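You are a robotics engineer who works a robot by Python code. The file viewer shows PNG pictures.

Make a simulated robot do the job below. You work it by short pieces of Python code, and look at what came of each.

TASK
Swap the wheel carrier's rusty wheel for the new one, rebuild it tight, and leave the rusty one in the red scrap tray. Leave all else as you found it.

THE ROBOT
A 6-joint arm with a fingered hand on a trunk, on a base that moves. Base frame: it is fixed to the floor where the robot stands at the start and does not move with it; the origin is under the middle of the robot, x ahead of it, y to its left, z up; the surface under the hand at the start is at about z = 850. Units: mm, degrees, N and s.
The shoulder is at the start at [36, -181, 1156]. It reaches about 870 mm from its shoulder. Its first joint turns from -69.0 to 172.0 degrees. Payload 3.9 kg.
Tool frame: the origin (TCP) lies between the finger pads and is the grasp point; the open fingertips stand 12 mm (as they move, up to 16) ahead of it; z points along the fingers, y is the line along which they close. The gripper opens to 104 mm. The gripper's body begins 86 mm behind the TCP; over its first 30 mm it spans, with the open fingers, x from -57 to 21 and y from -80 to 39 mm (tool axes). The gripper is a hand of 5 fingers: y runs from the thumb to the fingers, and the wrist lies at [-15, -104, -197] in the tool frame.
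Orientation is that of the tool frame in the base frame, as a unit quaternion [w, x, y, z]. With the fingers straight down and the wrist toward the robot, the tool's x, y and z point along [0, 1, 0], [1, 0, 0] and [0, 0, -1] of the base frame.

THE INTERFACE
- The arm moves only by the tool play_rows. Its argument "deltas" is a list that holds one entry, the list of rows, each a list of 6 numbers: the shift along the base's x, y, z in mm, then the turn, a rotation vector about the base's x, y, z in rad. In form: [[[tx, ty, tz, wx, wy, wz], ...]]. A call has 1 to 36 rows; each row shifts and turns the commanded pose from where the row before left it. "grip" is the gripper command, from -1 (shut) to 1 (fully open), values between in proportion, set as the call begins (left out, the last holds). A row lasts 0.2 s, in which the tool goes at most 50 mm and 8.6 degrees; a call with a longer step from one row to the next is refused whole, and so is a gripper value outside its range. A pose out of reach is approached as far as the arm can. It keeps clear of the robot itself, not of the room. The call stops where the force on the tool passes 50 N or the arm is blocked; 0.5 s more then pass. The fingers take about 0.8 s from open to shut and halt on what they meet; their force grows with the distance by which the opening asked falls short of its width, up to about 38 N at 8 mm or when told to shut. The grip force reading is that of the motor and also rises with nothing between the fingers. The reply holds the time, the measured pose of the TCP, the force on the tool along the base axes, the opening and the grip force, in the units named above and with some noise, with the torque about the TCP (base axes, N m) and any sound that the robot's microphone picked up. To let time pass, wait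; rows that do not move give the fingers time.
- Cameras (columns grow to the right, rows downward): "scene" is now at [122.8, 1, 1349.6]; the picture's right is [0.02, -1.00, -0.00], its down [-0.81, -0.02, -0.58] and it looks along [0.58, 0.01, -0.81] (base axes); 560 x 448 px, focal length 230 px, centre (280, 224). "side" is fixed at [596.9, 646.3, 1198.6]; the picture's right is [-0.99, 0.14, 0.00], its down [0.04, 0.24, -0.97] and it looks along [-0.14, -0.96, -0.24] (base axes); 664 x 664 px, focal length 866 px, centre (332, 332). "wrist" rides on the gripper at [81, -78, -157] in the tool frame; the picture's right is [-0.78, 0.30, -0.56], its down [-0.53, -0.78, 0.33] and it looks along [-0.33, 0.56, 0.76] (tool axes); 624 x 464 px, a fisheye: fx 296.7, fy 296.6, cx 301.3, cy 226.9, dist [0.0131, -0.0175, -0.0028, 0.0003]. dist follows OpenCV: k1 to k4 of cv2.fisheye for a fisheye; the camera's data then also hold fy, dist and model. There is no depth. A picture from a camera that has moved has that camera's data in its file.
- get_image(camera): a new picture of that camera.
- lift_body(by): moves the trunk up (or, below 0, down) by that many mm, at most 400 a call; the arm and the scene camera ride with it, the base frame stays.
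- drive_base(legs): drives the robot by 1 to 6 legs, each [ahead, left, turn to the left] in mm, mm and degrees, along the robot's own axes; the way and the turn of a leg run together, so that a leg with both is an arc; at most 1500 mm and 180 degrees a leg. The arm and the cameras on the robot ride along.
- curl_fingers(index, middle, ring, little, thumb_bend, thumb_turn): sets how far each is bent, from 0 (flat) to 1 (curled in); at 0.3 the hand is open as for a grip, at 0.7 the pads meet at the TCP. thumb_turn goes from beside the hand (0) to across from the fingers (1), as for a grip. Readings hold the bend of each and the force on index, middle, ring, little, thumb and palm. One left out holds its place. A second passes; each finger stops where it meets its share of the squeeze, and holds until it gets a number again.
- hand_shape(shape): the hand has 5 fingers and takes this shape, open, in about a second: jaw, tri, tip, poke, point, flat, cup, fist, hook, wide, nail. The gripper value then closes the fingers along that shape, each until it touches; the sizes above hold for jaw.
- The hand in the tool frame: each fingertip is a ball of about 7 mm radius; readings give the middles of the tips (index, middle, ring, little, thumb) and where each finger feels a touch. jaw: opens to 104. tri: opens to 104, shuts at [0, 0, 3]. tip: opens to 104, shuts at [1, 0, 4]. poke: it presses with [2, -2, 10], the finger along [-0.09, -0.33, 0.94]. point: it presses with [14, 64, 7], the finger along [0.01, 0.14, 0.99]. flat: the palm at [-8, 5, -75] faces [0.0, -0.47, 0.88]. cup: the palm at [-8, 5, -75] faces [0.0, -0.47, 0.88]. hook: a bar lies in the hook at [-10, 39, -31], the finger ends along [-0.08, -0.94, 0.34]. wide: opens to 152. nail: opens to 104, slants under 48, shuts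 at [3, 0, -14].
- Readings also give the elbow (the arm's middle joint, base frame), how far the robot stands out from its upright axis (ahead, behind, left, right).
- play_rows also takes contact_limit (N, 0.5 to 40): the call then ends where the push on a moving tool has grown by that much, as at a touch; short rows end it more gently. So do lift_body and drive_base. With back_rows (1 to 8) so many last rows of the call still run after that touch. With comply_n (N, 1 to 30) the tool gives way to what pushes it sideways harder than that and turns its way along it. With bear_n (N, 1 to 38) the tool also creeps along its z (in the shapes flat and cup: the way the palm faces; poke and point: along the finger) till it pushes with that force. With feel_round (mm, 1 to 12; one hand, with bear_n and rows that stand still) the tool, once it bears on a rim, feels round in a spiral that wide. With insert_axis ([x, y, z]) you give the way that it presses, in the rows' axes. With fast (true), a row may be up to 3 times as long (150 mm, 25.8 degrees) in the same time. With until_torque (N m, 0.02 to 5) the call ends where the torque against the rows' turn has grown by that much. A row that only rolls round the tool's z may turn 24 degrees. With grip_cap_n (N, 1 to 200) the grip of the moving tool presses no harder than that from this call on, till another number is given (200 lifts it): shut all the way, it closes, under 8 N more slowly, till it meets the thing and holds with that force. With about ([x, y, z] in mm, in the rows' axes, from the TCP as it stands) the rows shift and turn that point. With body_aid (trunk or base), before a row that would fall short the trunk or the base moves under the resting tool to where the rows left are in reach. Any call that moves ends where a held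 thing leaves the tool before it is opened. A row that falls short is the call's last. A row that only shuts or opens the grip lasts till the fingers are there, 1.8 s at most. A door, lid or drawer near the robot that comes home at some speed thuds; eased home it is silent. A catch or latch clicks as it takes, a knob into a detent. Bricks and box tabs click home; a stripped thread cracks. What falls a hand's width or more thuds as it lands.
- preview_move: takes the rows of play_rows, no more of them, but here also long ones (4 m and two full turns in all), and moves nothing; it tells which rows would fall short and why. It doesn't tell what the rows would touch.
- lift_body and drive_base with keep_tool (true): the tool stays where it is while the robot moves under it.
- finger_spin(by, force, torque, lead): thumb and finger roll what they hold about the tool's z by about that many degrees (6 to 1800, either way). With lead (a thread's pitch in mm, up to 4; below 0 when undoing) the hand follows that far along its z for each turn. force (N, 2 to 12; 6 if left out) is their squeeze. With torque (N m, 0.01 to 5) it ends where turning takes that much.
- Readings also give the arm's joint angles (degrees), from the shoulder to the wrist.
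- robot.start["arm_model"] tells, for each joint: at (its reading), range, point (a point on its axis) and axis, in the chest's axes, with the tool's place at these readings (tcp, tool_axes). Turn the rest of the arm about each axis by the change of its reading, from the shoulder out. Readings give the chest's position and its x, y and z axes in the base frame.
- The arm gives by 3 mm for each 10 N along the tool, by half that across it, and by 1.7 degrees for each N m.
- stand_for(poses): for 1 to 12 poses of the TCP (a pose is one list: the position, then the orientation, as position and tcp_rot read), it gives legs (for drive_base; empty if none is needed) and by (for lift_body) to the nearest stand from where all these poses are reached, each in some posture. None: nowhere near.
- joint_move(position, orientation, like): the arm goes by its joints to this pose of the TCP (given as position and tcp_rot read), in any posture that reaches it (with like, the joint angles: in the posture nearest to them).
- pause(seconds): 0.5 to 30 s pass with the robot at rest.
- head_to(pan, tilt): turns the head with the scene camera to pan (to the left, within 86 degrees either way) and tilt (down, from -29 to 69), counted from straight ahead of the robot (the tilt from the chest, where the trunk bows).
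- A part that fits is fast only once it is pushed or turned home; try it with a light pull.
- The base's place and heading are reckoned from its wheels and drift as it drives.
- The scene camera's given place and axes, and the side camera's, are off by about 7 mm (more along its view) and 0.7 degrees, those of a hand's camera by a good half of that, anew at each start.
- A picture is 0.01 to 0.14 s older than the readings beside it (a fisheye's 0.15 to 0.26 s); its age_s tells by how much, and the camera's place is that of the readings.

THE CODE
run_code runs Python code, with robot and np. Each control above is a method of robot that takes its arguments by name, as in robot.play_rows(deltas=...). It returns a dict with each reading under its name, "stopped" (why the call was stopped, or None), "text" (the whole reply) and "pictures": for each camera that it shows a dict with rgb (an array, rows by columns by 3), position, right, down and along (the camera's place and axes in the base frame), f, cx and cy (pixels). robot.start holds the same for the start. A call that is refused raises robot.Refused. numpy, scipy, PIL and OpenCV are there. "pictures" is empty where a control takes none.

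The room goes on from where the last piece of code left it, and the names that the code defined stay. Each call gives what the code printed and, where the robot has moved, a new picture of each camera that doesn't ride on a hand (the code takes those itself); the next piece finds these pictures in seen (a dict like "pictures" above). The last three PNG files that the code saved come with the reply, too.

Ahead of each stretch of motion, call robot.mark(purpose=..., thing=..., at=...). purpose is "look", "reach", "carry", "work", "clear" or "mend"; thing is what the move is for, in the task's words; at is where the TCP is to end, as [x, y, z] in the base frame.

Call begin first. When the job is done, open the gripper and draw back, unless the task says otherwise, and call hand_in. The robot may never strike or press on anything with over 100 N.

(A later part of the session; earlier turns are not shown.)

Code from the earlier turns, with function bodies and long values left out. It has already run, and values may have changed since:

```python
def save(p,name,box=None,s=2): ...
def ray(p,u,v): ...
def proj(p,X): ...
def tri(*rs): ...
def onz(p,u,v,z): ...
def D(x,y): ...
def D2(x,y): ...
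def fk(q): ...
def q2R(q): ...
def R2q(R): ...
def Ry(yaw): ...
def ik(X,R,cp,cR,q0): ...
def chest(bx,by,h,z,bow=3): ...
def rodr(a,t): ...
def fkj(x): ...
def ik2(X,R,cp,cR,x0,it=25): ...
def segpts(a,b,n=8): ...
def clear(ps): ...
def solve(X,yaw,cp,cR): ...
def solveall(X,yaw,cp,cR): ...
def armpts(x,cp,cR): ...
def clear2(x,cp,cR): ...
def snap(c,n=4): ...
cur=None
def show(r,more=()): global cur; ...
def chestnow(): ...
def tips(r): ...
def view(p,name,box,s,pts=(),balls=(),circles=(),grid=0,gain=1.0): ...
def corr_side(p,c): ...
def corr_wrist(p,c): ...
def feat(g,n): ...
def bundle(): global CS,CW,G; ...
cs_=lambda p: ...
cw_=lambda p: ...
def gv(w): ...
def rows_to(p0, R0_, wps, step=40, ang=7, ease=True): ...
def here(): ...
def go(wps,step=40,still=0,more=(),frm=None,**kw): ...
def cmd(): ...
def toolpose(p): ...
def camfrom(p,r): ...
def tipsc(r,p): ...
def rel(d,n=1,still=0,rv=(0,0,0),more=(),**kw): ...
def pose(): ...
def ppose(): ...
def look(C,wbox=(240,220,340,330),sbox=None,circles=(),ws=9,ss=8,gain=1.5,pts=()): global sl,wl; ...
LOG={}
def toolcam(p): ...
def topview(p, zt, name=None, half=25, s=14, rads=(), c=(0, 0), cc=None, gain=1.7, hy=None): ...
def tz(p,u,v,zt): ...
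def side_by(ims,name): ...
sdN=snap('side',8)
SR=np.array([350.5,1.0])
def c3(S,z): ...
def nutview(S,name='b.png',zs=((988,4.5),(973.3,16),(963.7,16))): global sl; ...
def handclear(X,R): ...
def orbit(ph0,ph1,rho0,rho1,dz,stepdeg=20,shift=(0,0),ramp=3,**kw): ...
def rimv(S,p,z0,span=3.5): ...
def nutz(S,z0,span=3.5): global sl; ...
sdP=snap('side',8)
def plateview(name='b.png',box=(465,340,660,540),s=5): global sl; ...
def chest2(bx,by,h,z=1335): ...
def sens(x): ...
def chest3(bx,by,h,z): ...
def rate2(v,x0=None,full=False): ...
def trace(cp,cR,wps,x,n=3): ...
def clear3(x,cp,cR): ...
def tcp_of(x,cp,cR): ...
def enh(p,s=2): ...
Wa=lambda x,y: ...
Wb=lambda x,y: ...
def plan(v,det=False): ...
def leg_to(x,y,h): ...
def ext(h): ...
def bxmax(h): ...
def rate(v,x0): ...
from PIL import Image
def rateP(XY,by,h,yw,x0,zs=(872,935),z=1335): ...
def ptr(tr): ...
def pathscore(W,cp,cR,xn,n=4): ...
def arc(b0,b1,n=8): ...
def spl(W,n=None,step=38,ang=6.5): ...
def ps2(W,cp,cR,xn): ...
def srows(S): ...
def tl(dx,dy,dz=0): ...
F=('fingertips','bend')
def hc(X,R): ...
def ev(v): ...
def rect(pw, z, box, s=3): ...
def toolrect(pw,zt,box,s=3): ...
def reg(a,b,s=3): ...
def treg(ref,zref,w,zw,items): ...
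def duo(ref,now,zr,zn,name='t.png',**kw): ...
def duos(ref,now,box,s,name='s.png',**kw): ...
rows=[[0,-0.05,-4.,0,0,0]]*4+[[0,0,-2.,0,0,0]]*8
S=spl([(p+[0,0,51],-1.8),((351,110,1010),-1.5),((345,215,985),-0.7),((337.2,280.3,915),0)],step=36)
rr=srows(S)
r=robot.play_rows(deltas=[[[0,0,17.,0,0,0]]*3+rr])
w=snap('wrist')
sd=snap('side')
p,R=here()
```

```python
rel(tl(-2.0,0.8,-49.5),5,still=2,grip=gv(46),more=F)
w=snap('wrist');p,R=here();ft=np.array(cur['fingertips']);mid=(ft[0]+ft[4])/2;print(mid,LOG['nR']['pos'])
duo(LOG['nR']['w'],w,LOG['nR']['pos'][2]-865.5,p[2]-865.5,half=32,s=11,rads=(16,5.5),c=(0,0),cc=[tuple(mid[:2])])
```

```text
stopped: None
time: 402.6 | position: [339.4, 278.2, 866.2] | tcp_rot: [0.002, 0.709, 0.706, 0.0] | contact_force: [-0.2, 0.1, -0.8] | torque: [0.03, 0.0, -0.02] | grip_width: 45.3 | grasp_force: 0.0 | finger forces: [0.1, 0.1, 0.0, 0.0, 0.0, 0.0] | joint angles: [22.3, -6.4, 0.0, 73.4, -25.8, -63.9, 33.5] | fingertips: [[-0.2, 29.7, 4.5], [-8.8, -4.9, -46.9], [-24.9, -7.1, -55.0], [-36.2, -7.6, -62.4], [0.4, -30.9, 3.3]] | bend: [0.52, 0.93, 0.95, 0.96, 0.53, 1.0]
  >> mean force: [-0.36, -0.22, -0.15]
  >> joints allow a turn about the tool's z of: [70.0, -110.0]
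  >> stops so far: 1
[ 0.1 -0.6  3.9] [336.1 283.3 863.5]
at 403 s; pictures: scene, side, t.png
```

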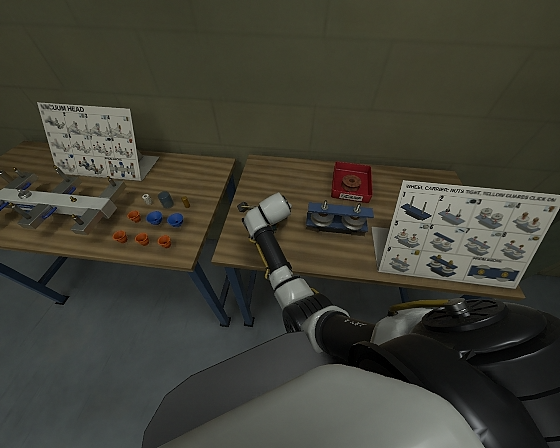

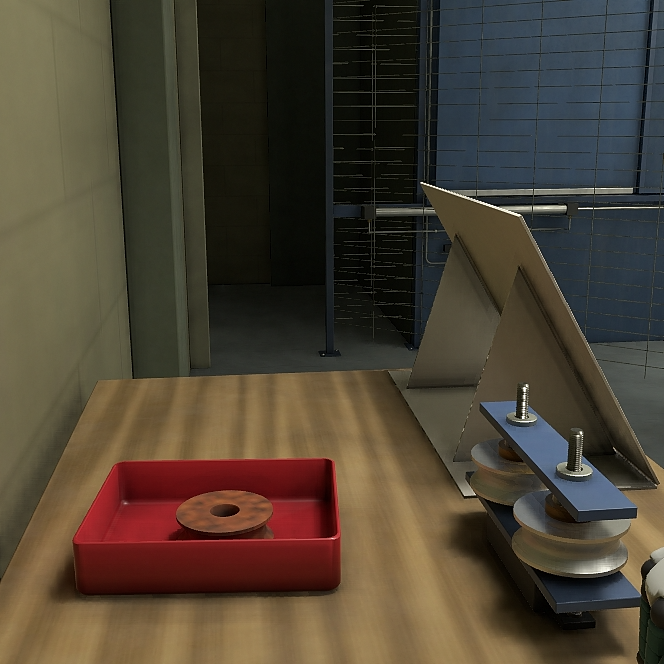

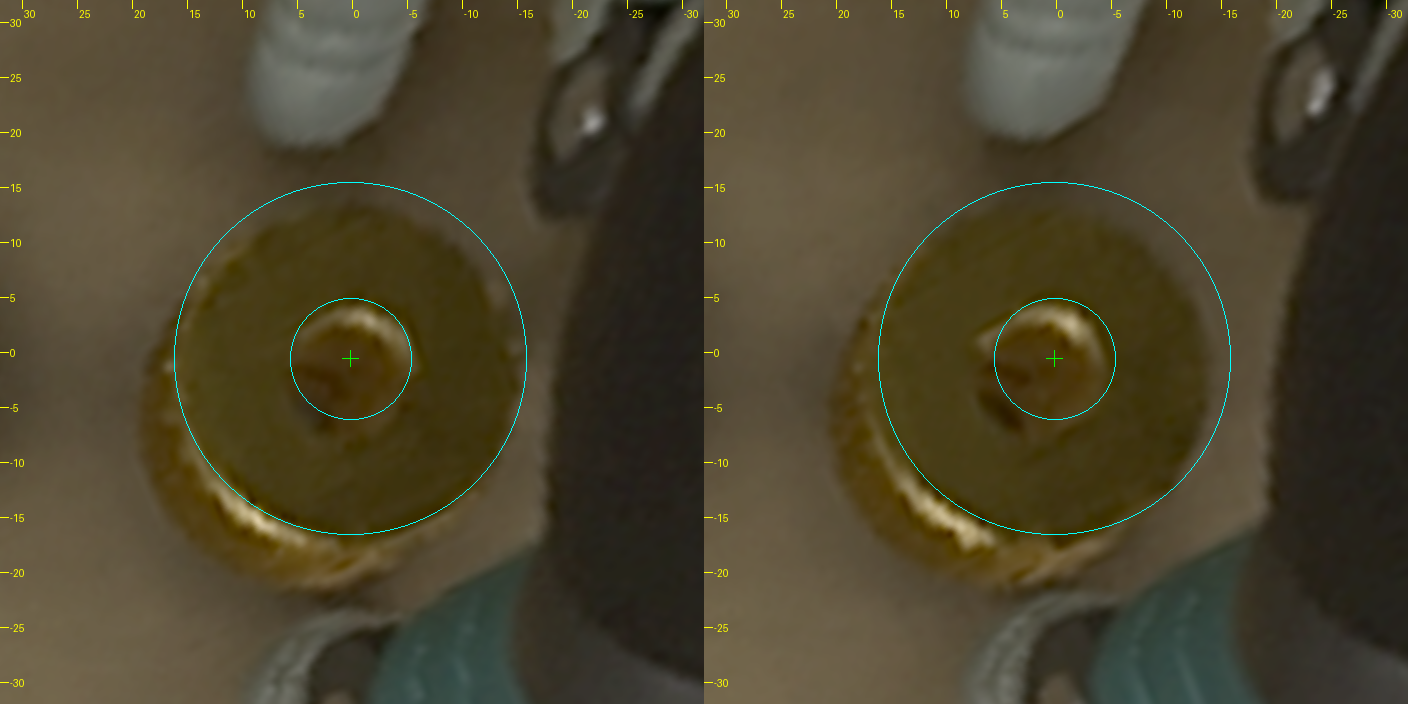

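```python
rel(tl(1.0,-0.6,-2.5),1,still=1)
rel((0,0,0),1,still=2,grip=-1,grip_cap_n=6,more=F)
w=snap('wrist');p,R=here();ft=np.array(cur['fingertips']);mid=(ft[0]+ft[4])/2;print(mid)
topview(w,p[2]-865,'t.png',half=32,s=11,rads=(16,5.5),c=(0,0),cc=[tuple(mid[:2])]);wN0=w
```

```text
stopped: None
time: 403.1 | position: [340.0, 280.2, 864.0] | tcp_rot: [0.001, 0.708, 0.706, -0.001] | contact_force: [0.1, 0.9, -0.2] | torque: [-0.03, -0.01, 0.01] | grip_width: 45.8 | grasp_force: 0.0 | finger forces: [0.0, 0.1, 0.0, 0.0, 0.0, 0.1] | joint angles: [22.4, -6.5, 0.0, 72.7, -26.0, -63.4, 33.8]
  >> joints allow a turn about the tool's z of: [70.0, -110.0]
  >> stops so far: 1
stopped: None
time: 405.3 | position: [340.1, 280.3, 864.2] | tcp_rot: [0.001, 0.708, 0.706, 0.0] | contact_force: [-0.1, 0.5, 0.0] | torque: [-0.02, 0.01, 0.01] | grip_width: 25.0 | grasp_force: 6.0 | finger forces: [5.5, 0.0, 0.0, 0.0, 5.7, 0.1] | joint angles: [22.4, -6.5, 0.0, 72.7, -26.0, -63.3, 33.8] | fingertips: [[-0.1, 18.9, 3.8], [-8.0, -3.5, -55.5], [-25.2, -6.5, -63.9], [-36.1, -7.5, -69.4], [0.7, -21.2, 2.8]] | bend: [0.6, 0.99, 1.0, 1.0, 0.6, 1.0]
  >> mean force: [-0.08, 0.03, 0.04]
  >> touch: [[0.6, 13.6, 4.1], -, -, -, [0.6, -15.6, 2.7]]
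  >> joints allow a turn about the tool's z of: [70.0, -110.0]
  >> stops so far: 1
[ 0.3 -1.2  3.3]
at 405 s; pictures: scene, side, t.png
```

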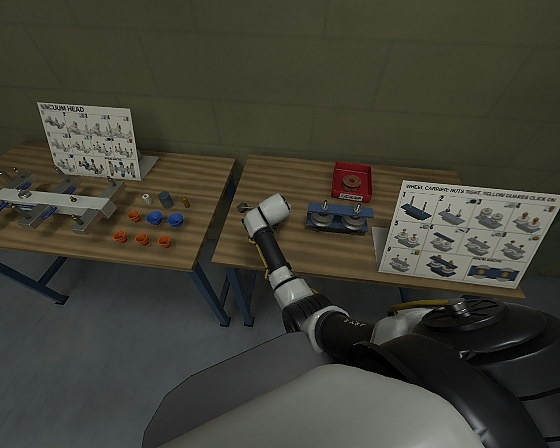

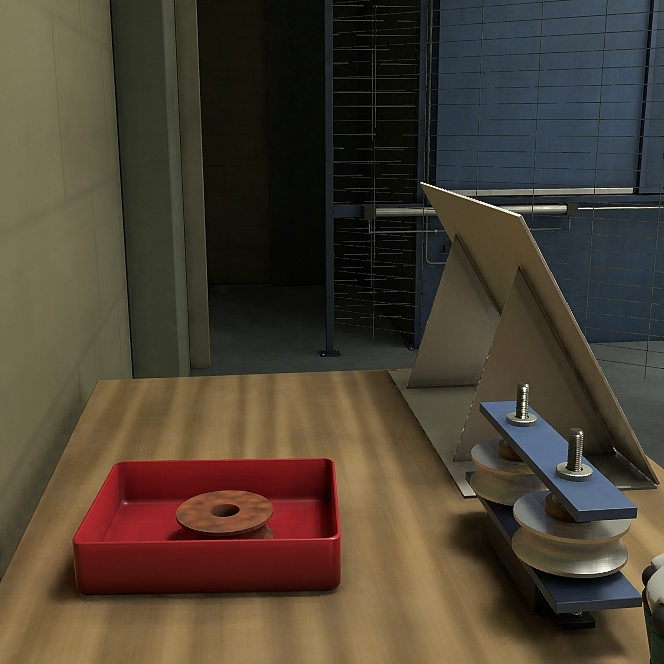

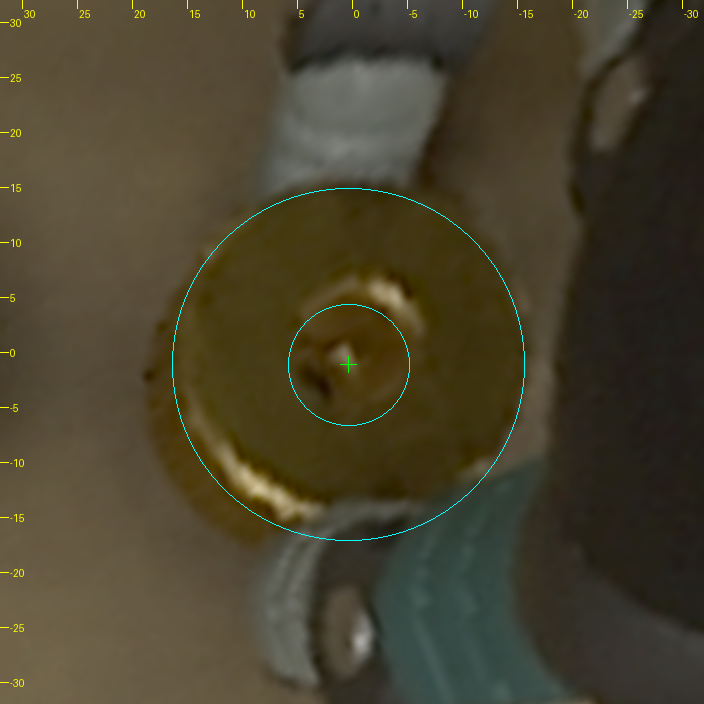

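```python
robot.mark(purpose='carry',thing='knurled nut onto the right stud',at=[351,-3,976])
p,R=here()
S=spl([(p,0),((340.5,277,905),0),((344,225,990),-0.5),((349,110,1018),-1.5),((351,-2.5,1007),-2)],step=34)
r=robot.play_rows(deltas=[srows(S)+[[0.]*6]*3]);show(r,F)
w=snap('wrist');sd=snap('side');p,R=here()
a=topview(w,-3.3,half=32,s=11,rads=(16,5.5),c=(0,0),cc=[(0.7,-0.7)]);b=topview(w,p[2]-958.4,half=32,s=11,rads=(12.5,5),c=(0,0),cc=[(0.7,-0.7)])
Image.fromarray(np.hstack([np.array(a),np.array(b)])).save('t.png')
view(cs_(sd),'s.png',(480,340,570,435),11,gain=1.5,grid=5)
```

```text
stopped: None
time: 408.6 | position: [348.7, -5.4, 1004.5] | tcp_rot: [0.0, 0.721, 0.693, 0.001] | contact_force: [-0.3, 0.0, -1.0] | torque: [-0.03, 0.04, 0.03] | grip_width: 25.3 | grasp_force: 6.2 | finger forces: [5.4, 0.0, 0.0, 0.0, 5.4, 0.0] | joint angles: [0.0, 52.1, 0.0, 109.6, 27.1, -75.7, 46.4] | fingertips: [[-0.1, 18.9, 3.8], [-7.7, -2.7, -59.7], [-26.2, -4.9, -65.7], [-36.7, -5.7, -70.5], [0.7, -21.2, 2.8]] | bend: [0.6, 1.0, 1.0, 1.0, 0.6, 1.0]
  >> mean force: [0.1, 0.14, -0.57]
  >> touch: [[-0.5, 13.4, 4.6], -, -, -, [-0.1, -15.4, 3.3]]
  >> joints allow a turn about the tool's z of: [70.0, -110.0]
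  >> stops so far: 1
at 409 s; pictures: scene, side, t.png, s.png
```

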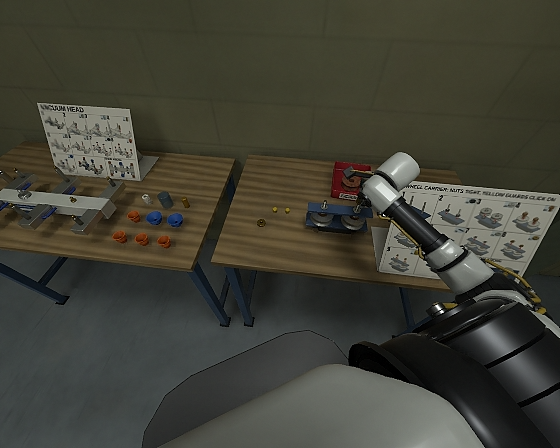

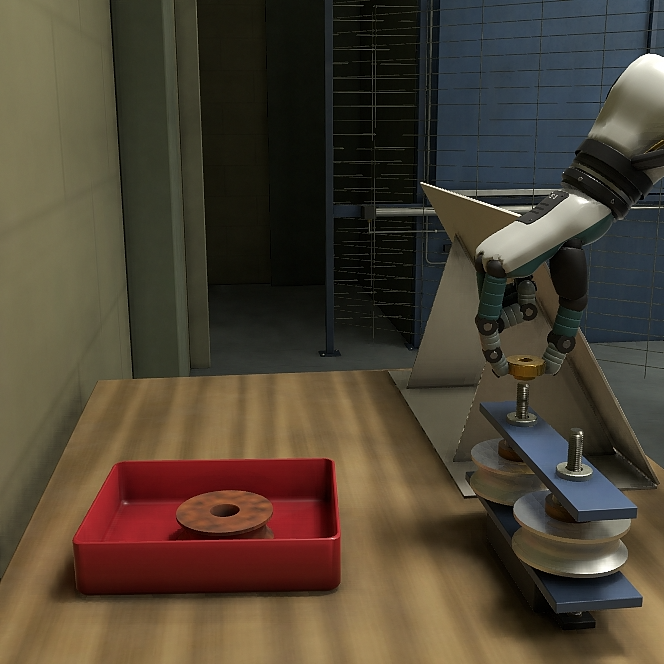

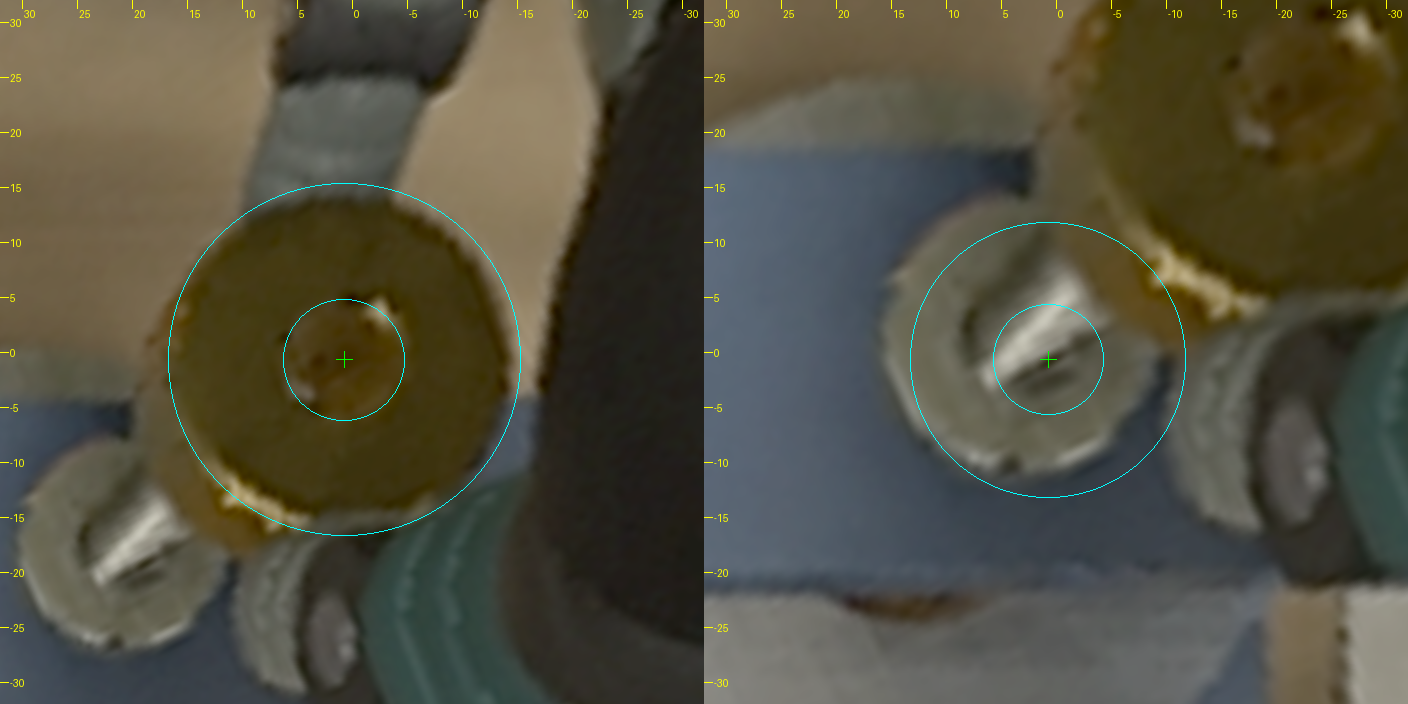

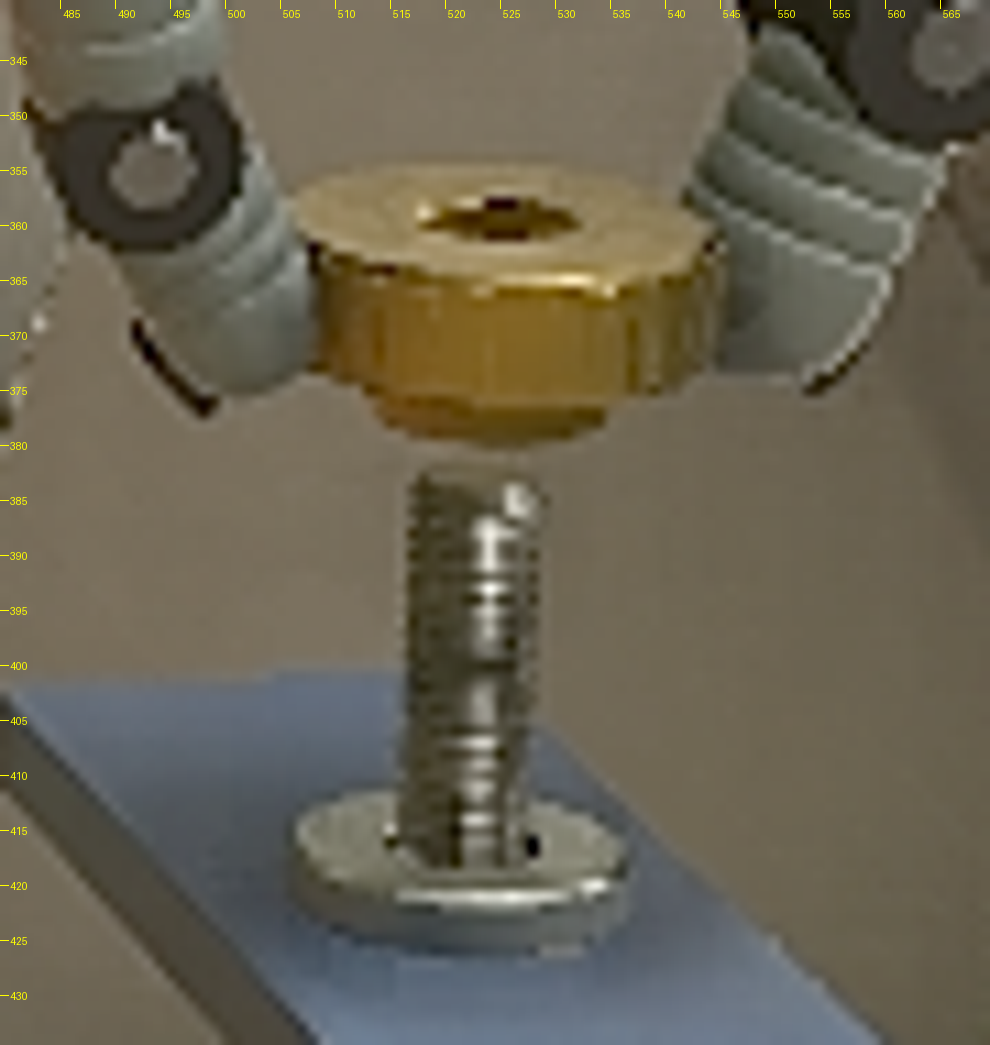

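```python
rel((1.5,2.2,-2),1,still=2)
w=snap('wrist');sd=snap('side');p,R=here()
b=topview(w,p[2]-958.4,'t.png',half=32,s=11,rads=(12.5,5),c=(0,0),cc=[(1.1,-0.5)])
view(cs_(sd),'s.png',(480,340,570,435),11,gain=1.5,grid=5)
rows=[[0,0,-2.,0,0,0]]*4+[[0,0,-3.,0,0,0]]*4+[[0,0,-1.5,0,0,0]]*7
show(robot.play_rows(deltas=[rows],contact_limit=2))
sd=snap('side');view(cs_(sd),'s2.png',(480,340,570,435),11,gain=1.5,grid=5)
```

```text
stopped: None
time: 409.3 | position: [351.0, -2.6, 1002.8] | tcp_rot: [-0.001, 0.722, 0.692, 0.0] | contact_force: [0.7, -0.1, -0.6] | torque: [0.0, 0.01, 0.0] | grip_width: 25.3 | grasp_force: 6.0 | finger forces: [5.3, 0.1, 0.0, 0.0, 5.3, 0.0] | joint angles: [0.8, 50.9, 0.0, 109.1, 26.4, -76.1, 45.5]
  >> mean force: [0.02, 0.23, -0.69]
  >> touch: [[-0.6, 14.2, 4.1], -, -, -, [0.1, -15.0, 3.1]]
  >> joints allow a turn about the tool's z of: [70.0, -110.0]
  >> stops so far: 1
stopped: stopped in row 15: the force on the tool changed by as much as was asked; the commanded pose now lies on the row's line, as far along as the tool got
time: 412.8 | position: [350.0, -1.6, 978.1] | tcp_rot: [-0.001, 0.722, 0.692, 0.001] | contact_force: [-0.2, 0.4, -0.5] | torque: [-0.01, -0.04, -0.05] | grip_width: 25.9 | grasp_force: 5.8 | finger forces: [4.7, 0.1, 0.1, 0.0, 6.1, 0.0] | joint angles: [0.8, 46.9, 0.0, 106.1, 23.3, -74.0, 43.0]
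  >> touch: [[-0.3, 13.7, 4.2], -, -, -, [-0.4, -16.2, 3.0]]
  >> joints allow a turn about the tool's z of: [80.0, -120.0]
  >> stops so far: 1
  >> stopped in row 15: the force on the tool changed by as much as was asked; the commanded pose now lies on the row's line, as far along as the tool got
at 413 s; pictures: scene, side, t.png, s.png, s2.png
```

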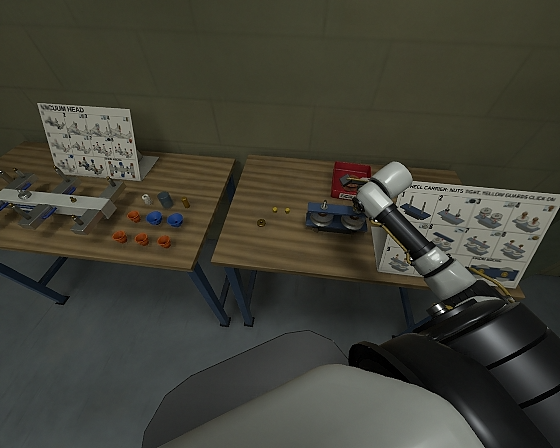

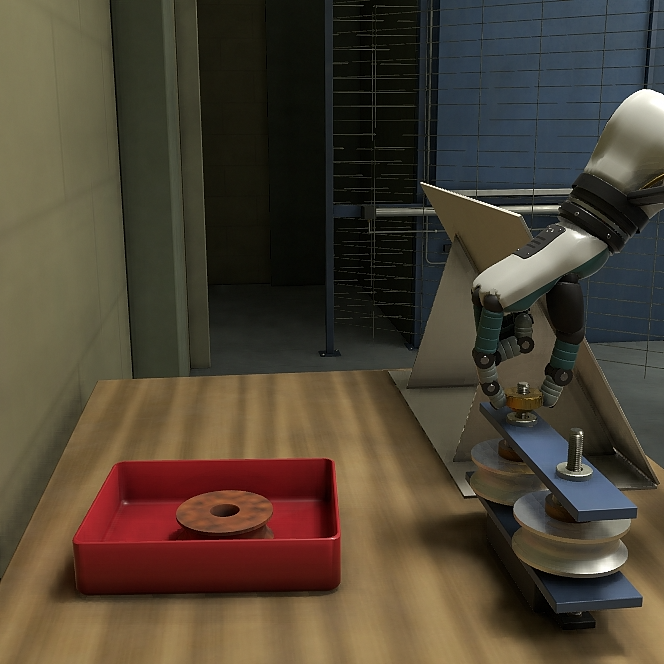

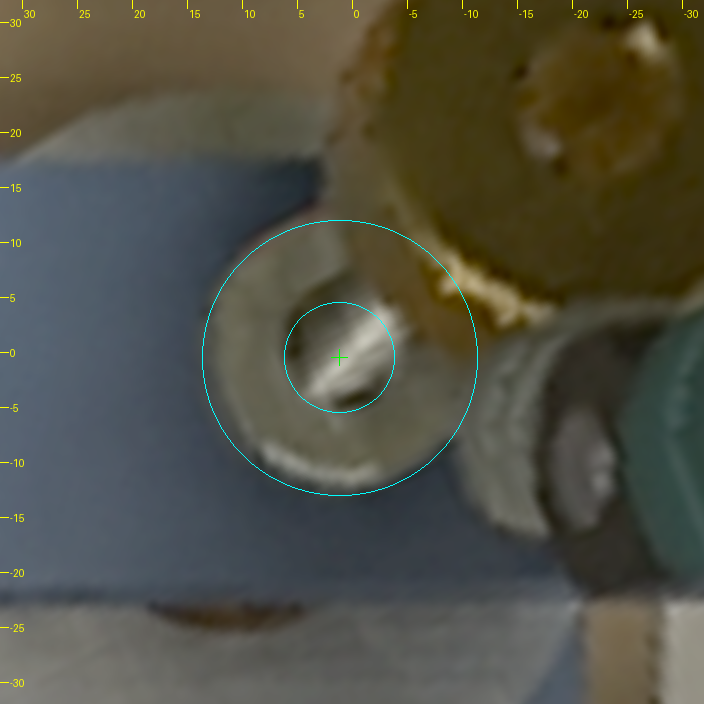

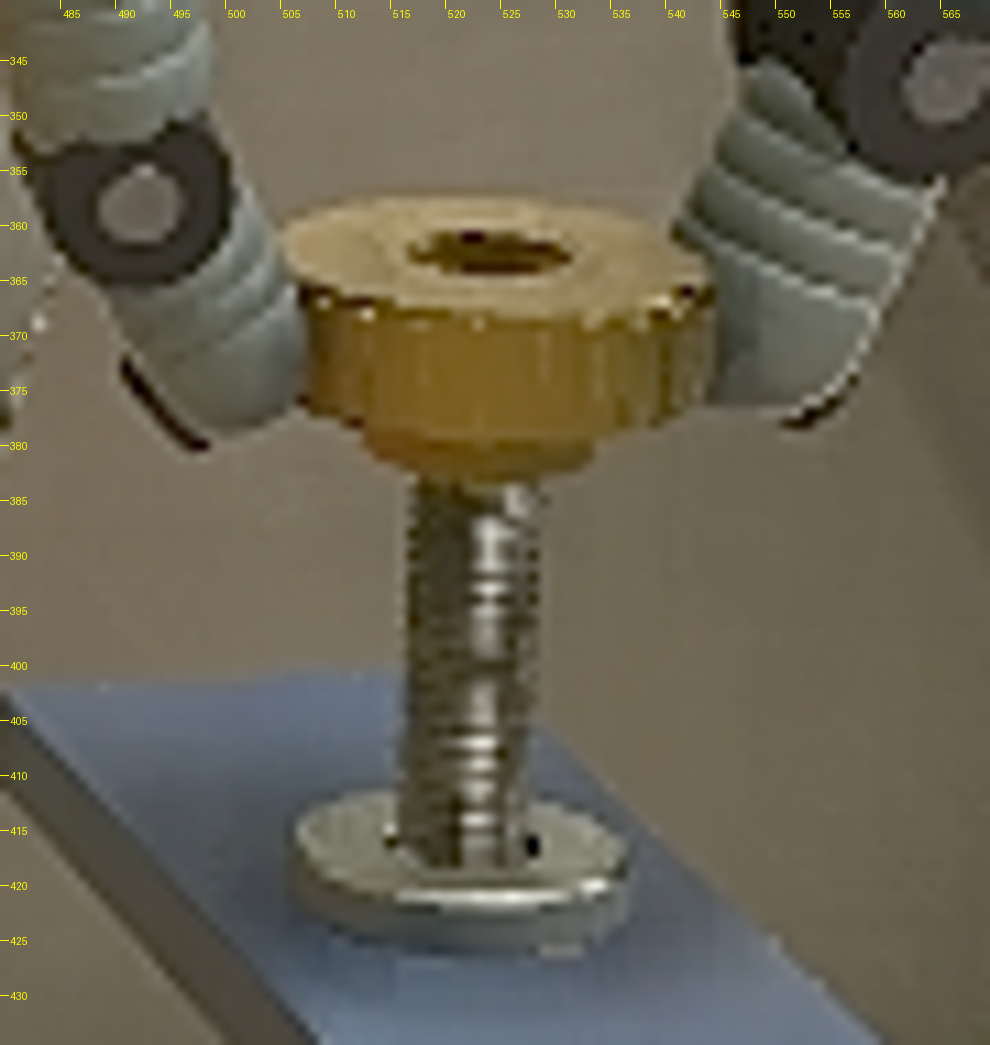

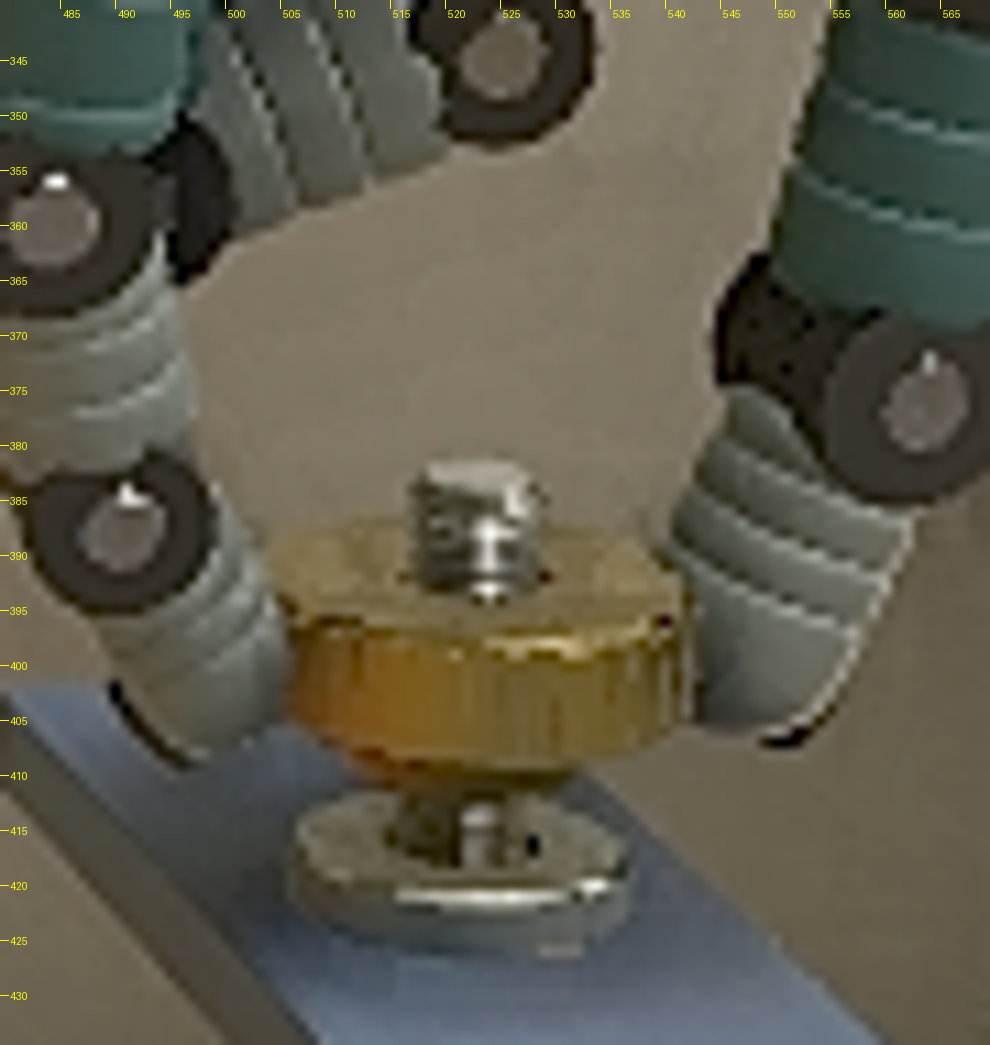

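```python
robot.mark(purpose='work',thing='knurled nut on the right stud: screw it down tight',at=[350,-2,971])
def stroke(deg,dz,n=None,cen=(0.5,-1.0),**kw):
    n=n or max(1,int(np.ceil(abs(deg)/12)))
    rows=[[0,0,dz/n,0,0,float(np.radians(deg)/n)]]*n+[[0.]*6]*kw.pop('still',0)
    r=robot.play_rows(deltas=[rows],about=[float(x) for x in tl(*cen)],**kw);show(r)
    R=here()[1];print('yaw',round(np.degrees(np.arctan2(R[1,1],R[0,1])),1));return r
stroke(-68,-1.2,until_torque=0.2,still=2)
w=snap('wrist');sd=snap('side');p,R=here()
topview(w,-3.3,'t.png',half=32,s=11,rads=(16,5.5),c=(0,0),cc=[(0.5,-1)])
view(cs_(sd),'s2.png',(480,340,570,435),11,gain=1.5,grid=5)
```

```text
stopped: None
time: 414.5 | position: [349.1, -2.1, 976.8] | tcp_rot: [0.0, 0.985, 0.172, -0.002] | contact_force: [-0.5, -1.1, 2.0] | torque: [-0.01, 0.0, 0.02] | grip_width: 25.5 | grasp_force: 6.0 | finger forces: [6.0, 0.0, 0.1, 0.0, 5.3, 0.0] | joint angles: [24.5, 21.5, 0.0, 84.1, -18.7, -108.6, 82.5]
  >> mean force: [-0.1, -1.86, 1.65]
  >> touch: [[0.3, 14.4, 3.9], -, -, -, [0.0, -15.1, 2.7]]
  >> joints allow a turn about the tool's z of: [20.0, -190.0]
  >> stops so far: 1
yaw -70.2
at 414 s; pictures: scene, side, t.png, s2.png
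```

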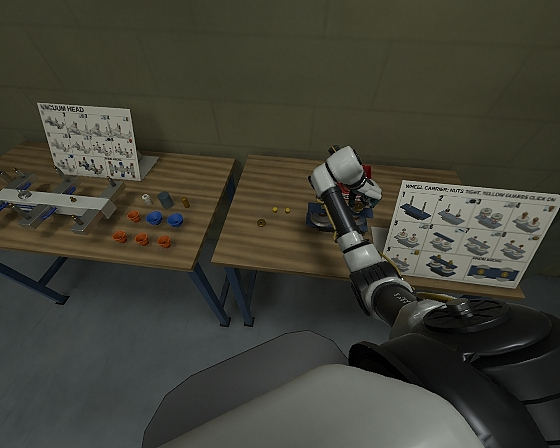

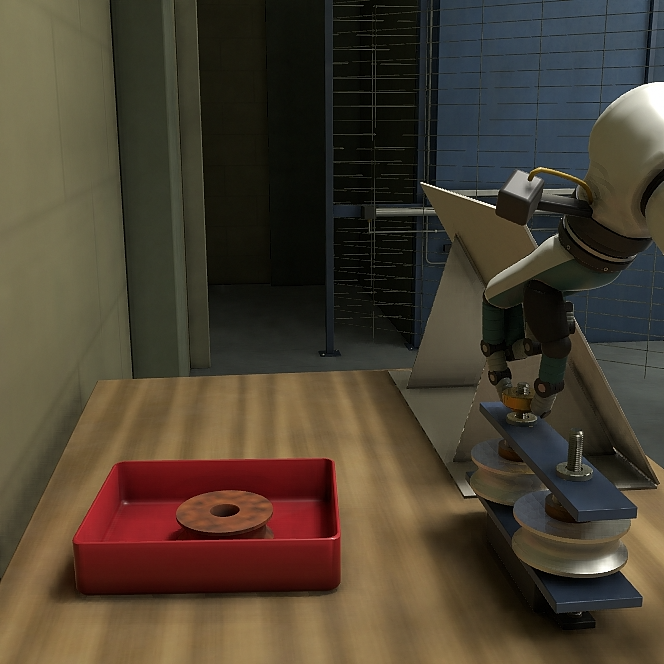

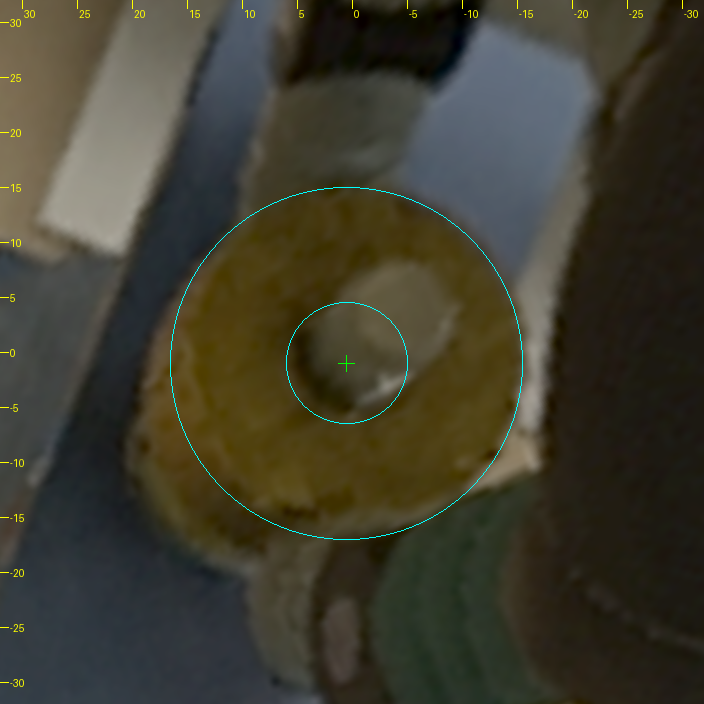

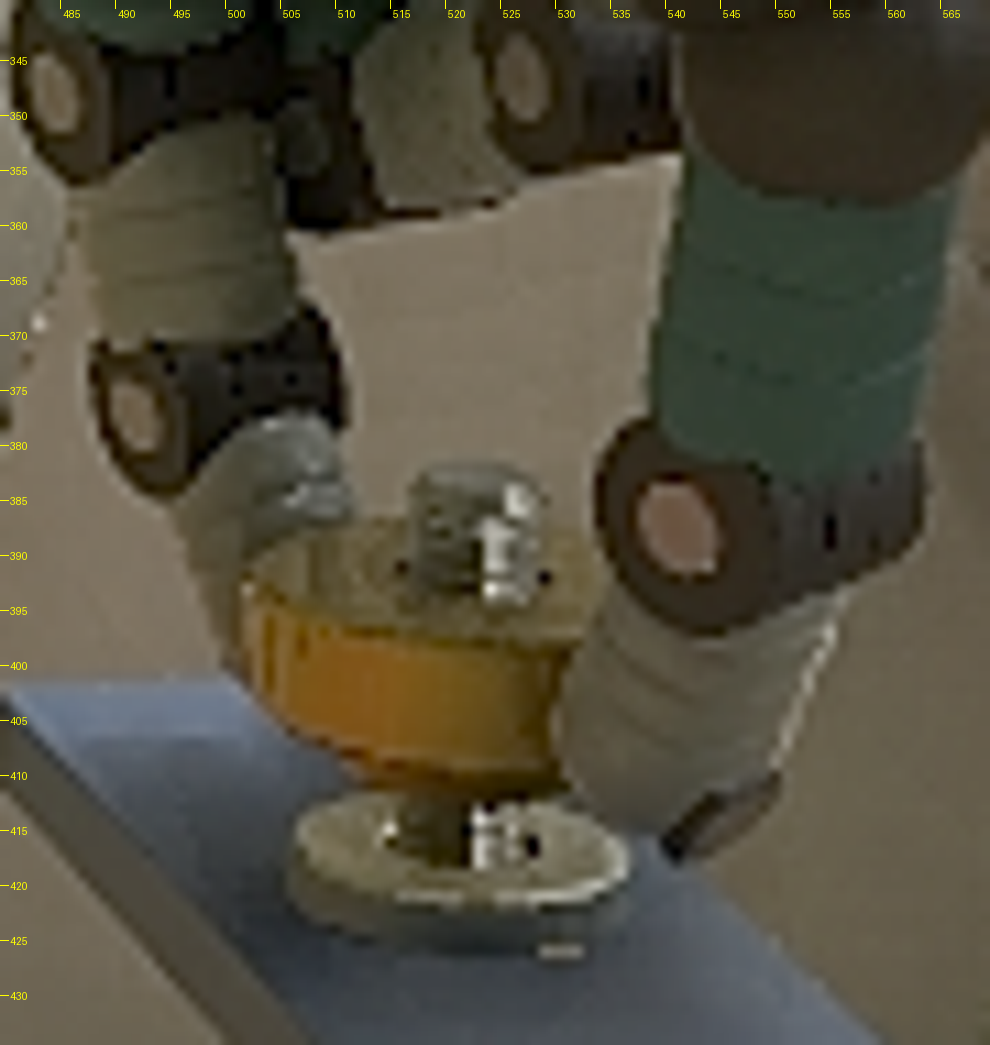

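```python
def tyv(yaw): return np.array([np.cos(np.radians(yaw)),np.sin(np.radians(yaw)),0.])
ty=tyv(-20)
rows=[[0,0,0,0,0,0.]]+[[0,0,0,0,0,float(np.radians(50/4))]]*2+[list(map(float,np.r_[-17.8/3*ty,0,0,np.radians(50/4)]))]*2+[list(map(float,np.r_[-17.8/3*ty,0,0,0]))]
show(robot.play_rows(deltas=[rows],grip=gv(62)),F)
show(orbit(-20,-740,19.8,16.2,-2.8,shift=tuple(-1.2*ty[:2])),F)
sd=snap('side');view(cs_(sd),'s2.png',(480,340,570,435),11,gain=1.5,grid=5,circles=[(c3(SR,973.3),15.5),(c3(SR,979.6),15.5)])
```

```text
Traceback (most recent call last):
  File "code145", line 4, in <module>
    show(robot.play_rows(deltas=[rows],grip=gv(62)),F)
         ~~~~~~~~~~~~~~~^^^^^^^^^^^^^^^^^^^^^^^^^^^
Refused: row 4 steps farther than a row can; nothing moved
at 414 s; pictures: scene, side
```

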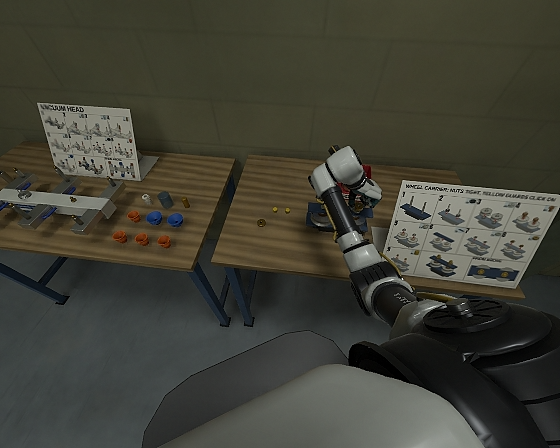

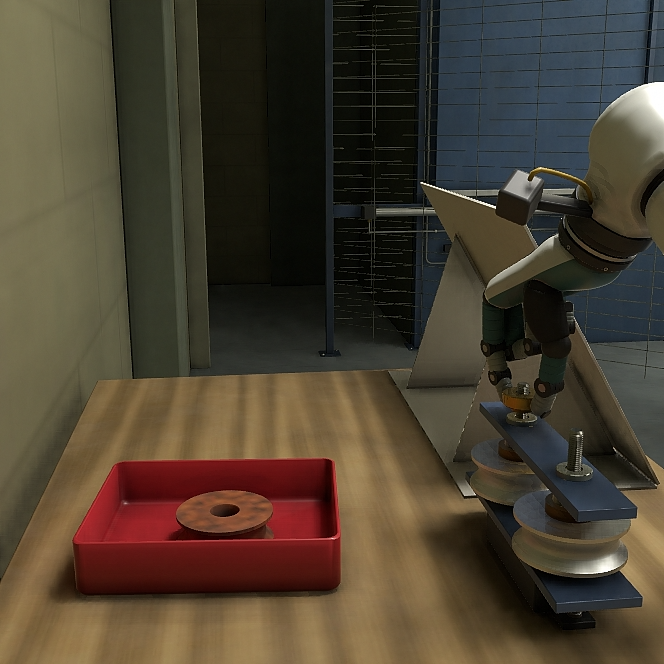

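```python
rows=[[0,0,0,0,0,0.]]+[[0,0,0,0,0,float(np.radians(17))]]*2+[list(map(float,np.r_[-17.8/3*ty,0,0,np.radians(8)]))]*2+[list(map(float,np.r_[-17.8/3*ty,0,0,0]))]
show(robot.play_rows(deltas=[rows],grip=gv(62)),F)
show(orbit(-20,-740,19.8,16.2,-2.8,shift=tuple(-1.2*ty[:2])),F)
sd=snap('side');view(cs_(sd),'s2.png',(480,340,570,435),11,gain=1.5,grid=5,circles=[(c3(SR,973.3),15.5),(c3(SR,979.6),15.5)])
```

```text
stopped: None
time: 417.0 | position: [332.8, 3.7, 975.5] | tcp_rot: [0.001, 0.82, 0.573, -0.001] | contact_force: [-0.1, 0.3, 0.0] | torque: [0.01, -0.04, 0.03] | grip_width: 65.1 | grasp_force: 0.0 | finger forces: [0.5, 0.1, 0.1, 0.0, 0.0, 0.0] | joint angles: [3.7, 37.1, 0.0, 107.7, 7.8, -86.9, 54.8] | fingertips: [[0.3, 38.6, 4.2], [-8.3, -4.5, -46.6], [-25.3, -7.0, -55.4], [-35.8, -8.0, -62.2], [-0.7, -39.6, 2.6]] | bend: [0.45, 0.93, 0.95, 0.96, 0.44, 1.0]
  >> touch: [[-0.5, 32.4, 4.2], -, -, -, -]
  >> joints allow a turn about the tool's z of: [60.0, -140.0]
  >> stops so far: 1
stopped: None
time: 424.7 | position: [329.5, 4.1, 971.2] | tcp_rot: [0.001, 0.82, 0.573, -0.001] | contact_force: [4.7, -1.1, -0.5] | torque: [-0.01, -0.01, 0.05] | grip_width: 66.0 | grasp_force: 0.1 | finger forces: [3.5, 0.1, 0.0, 0.1, 0.0, 0.0] | joint angles: [3.0, 36.7, 0.0, 108.1, 7.2, -86.8, 55.0] | fingertips: [[-1.2, 41.0, 3.5], [-8.3, -4.5, -46.6], [-25.3, -7.0, -55.4], [-35.8, -8.0, -62.2], [-0.7, -39.6, 2.6]] | bend: [0.44, 0.93, 0.95, 0.96, 0.44, 1.0]
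  >> touch: [[0.6, 35.8, 3.4], -, -, -, -]
  >> joints allow a turn about the tool's z of: [60.0, -140.0]
  >> stops so far: 1
at 425 s; pictures: scene, side, s2.png
```

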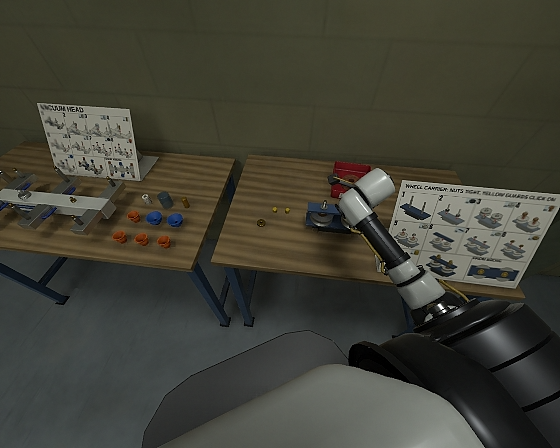

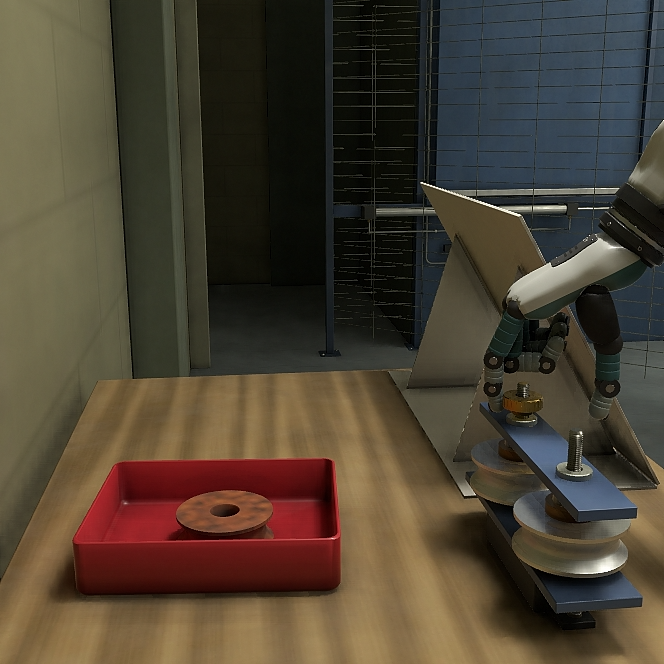

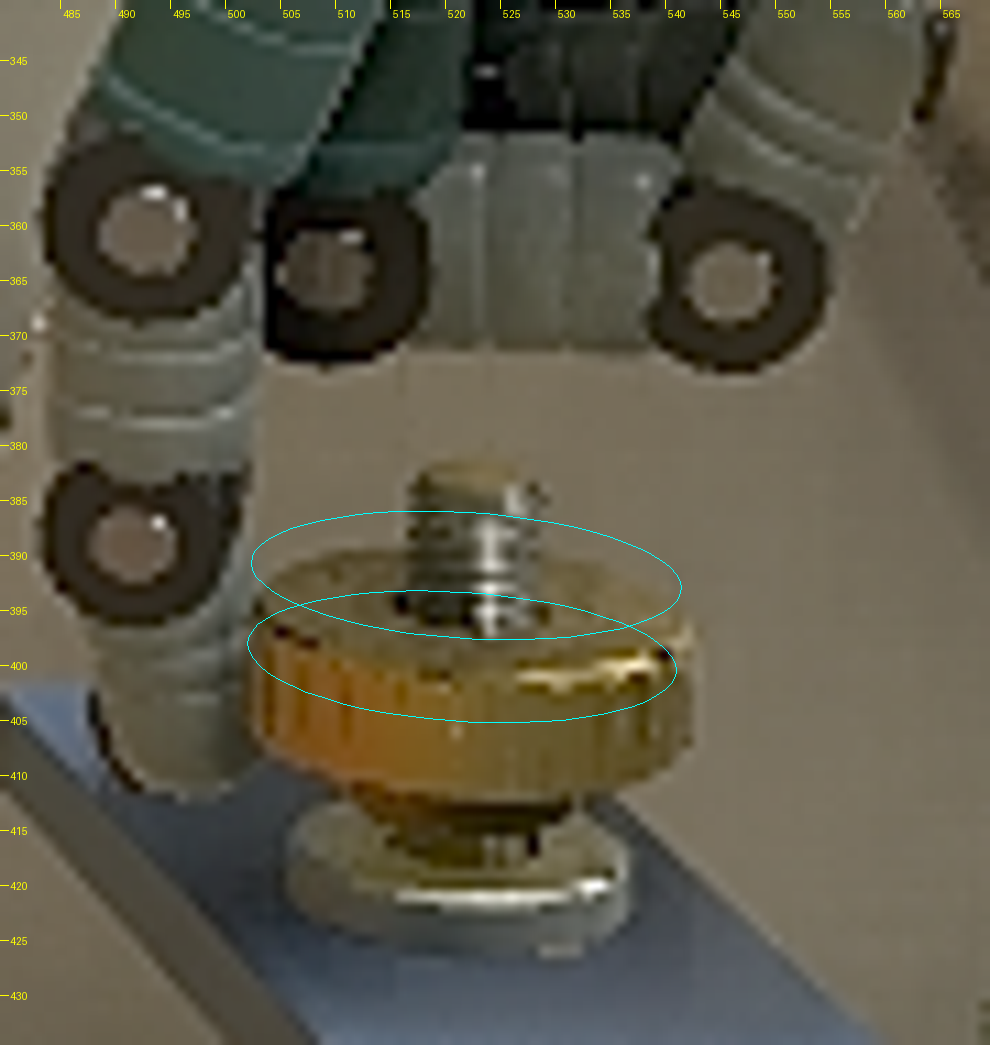

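```python
show(orbit(-20,-740,16.2,16.2,-0.6))
sd1=snap('side')
show(orbit(-20,-380,16.2,16.2,0))
sd=snap('side')
cc=[(c3(SR,973.3),15.5)]
Image.fromarray(np.hstack([np.array(view(cs_(x),None,(495,370,550,435),10,gain=1.5,grid=5,circles=cc)) for x in (sd1,sd,sdN)])).save('s2.png')
```

```text
stopped: None
time: 432.5 | position: [329.5, 5.6, 971.9] | tcp_rot: [0.002, 0.819, 0.574, 0.0] | contact_force: [4.3, -0.5, 0.1] | torque: [-0.04, 0.0, 0.11] | grip_width: 66.6 | grasp_force: 0.0 | finger forces: [4.6, 0.0, 0.1, 0.0, 0.0, 0.0] | joint angles: [3.0, 36.6, 0.0, 108.3, 7.1, -86.8, 55.0]
  >> touch: [[-1.1, 37.1, 4.0], -, -, -, -]
  >> joints allow a turn about the tool's z of: [60.0, -140.0]
  >> stops so far: 1
stopped: None
time: 436.6 | position: [329.9, 4.1, 971.8] | tcp_rot: [0.002, 0.819, 0.573, 0.0] | contact_force: [3.1, -0.2, 1.0] | torque: [-0.03, -0.05, 0.03] | grip_width: 68.8 | grasp_force: 0.1 | finger forces: [2.8, 0.0, 0.0, 0.0, 0.1, 0.1] | joint angles: [3.0, 36.7, 0.0, 108.2, 7.2, -86.8, 55.1]
  >> touch: [[0.7, 36.8, 4.4], -, -, -, -]
  >> joints allow a turn about the tool's z of: [60.0, -140.0]
  >> stops so far: 1
at 437 s; pictures: scene, side, s2.png
```

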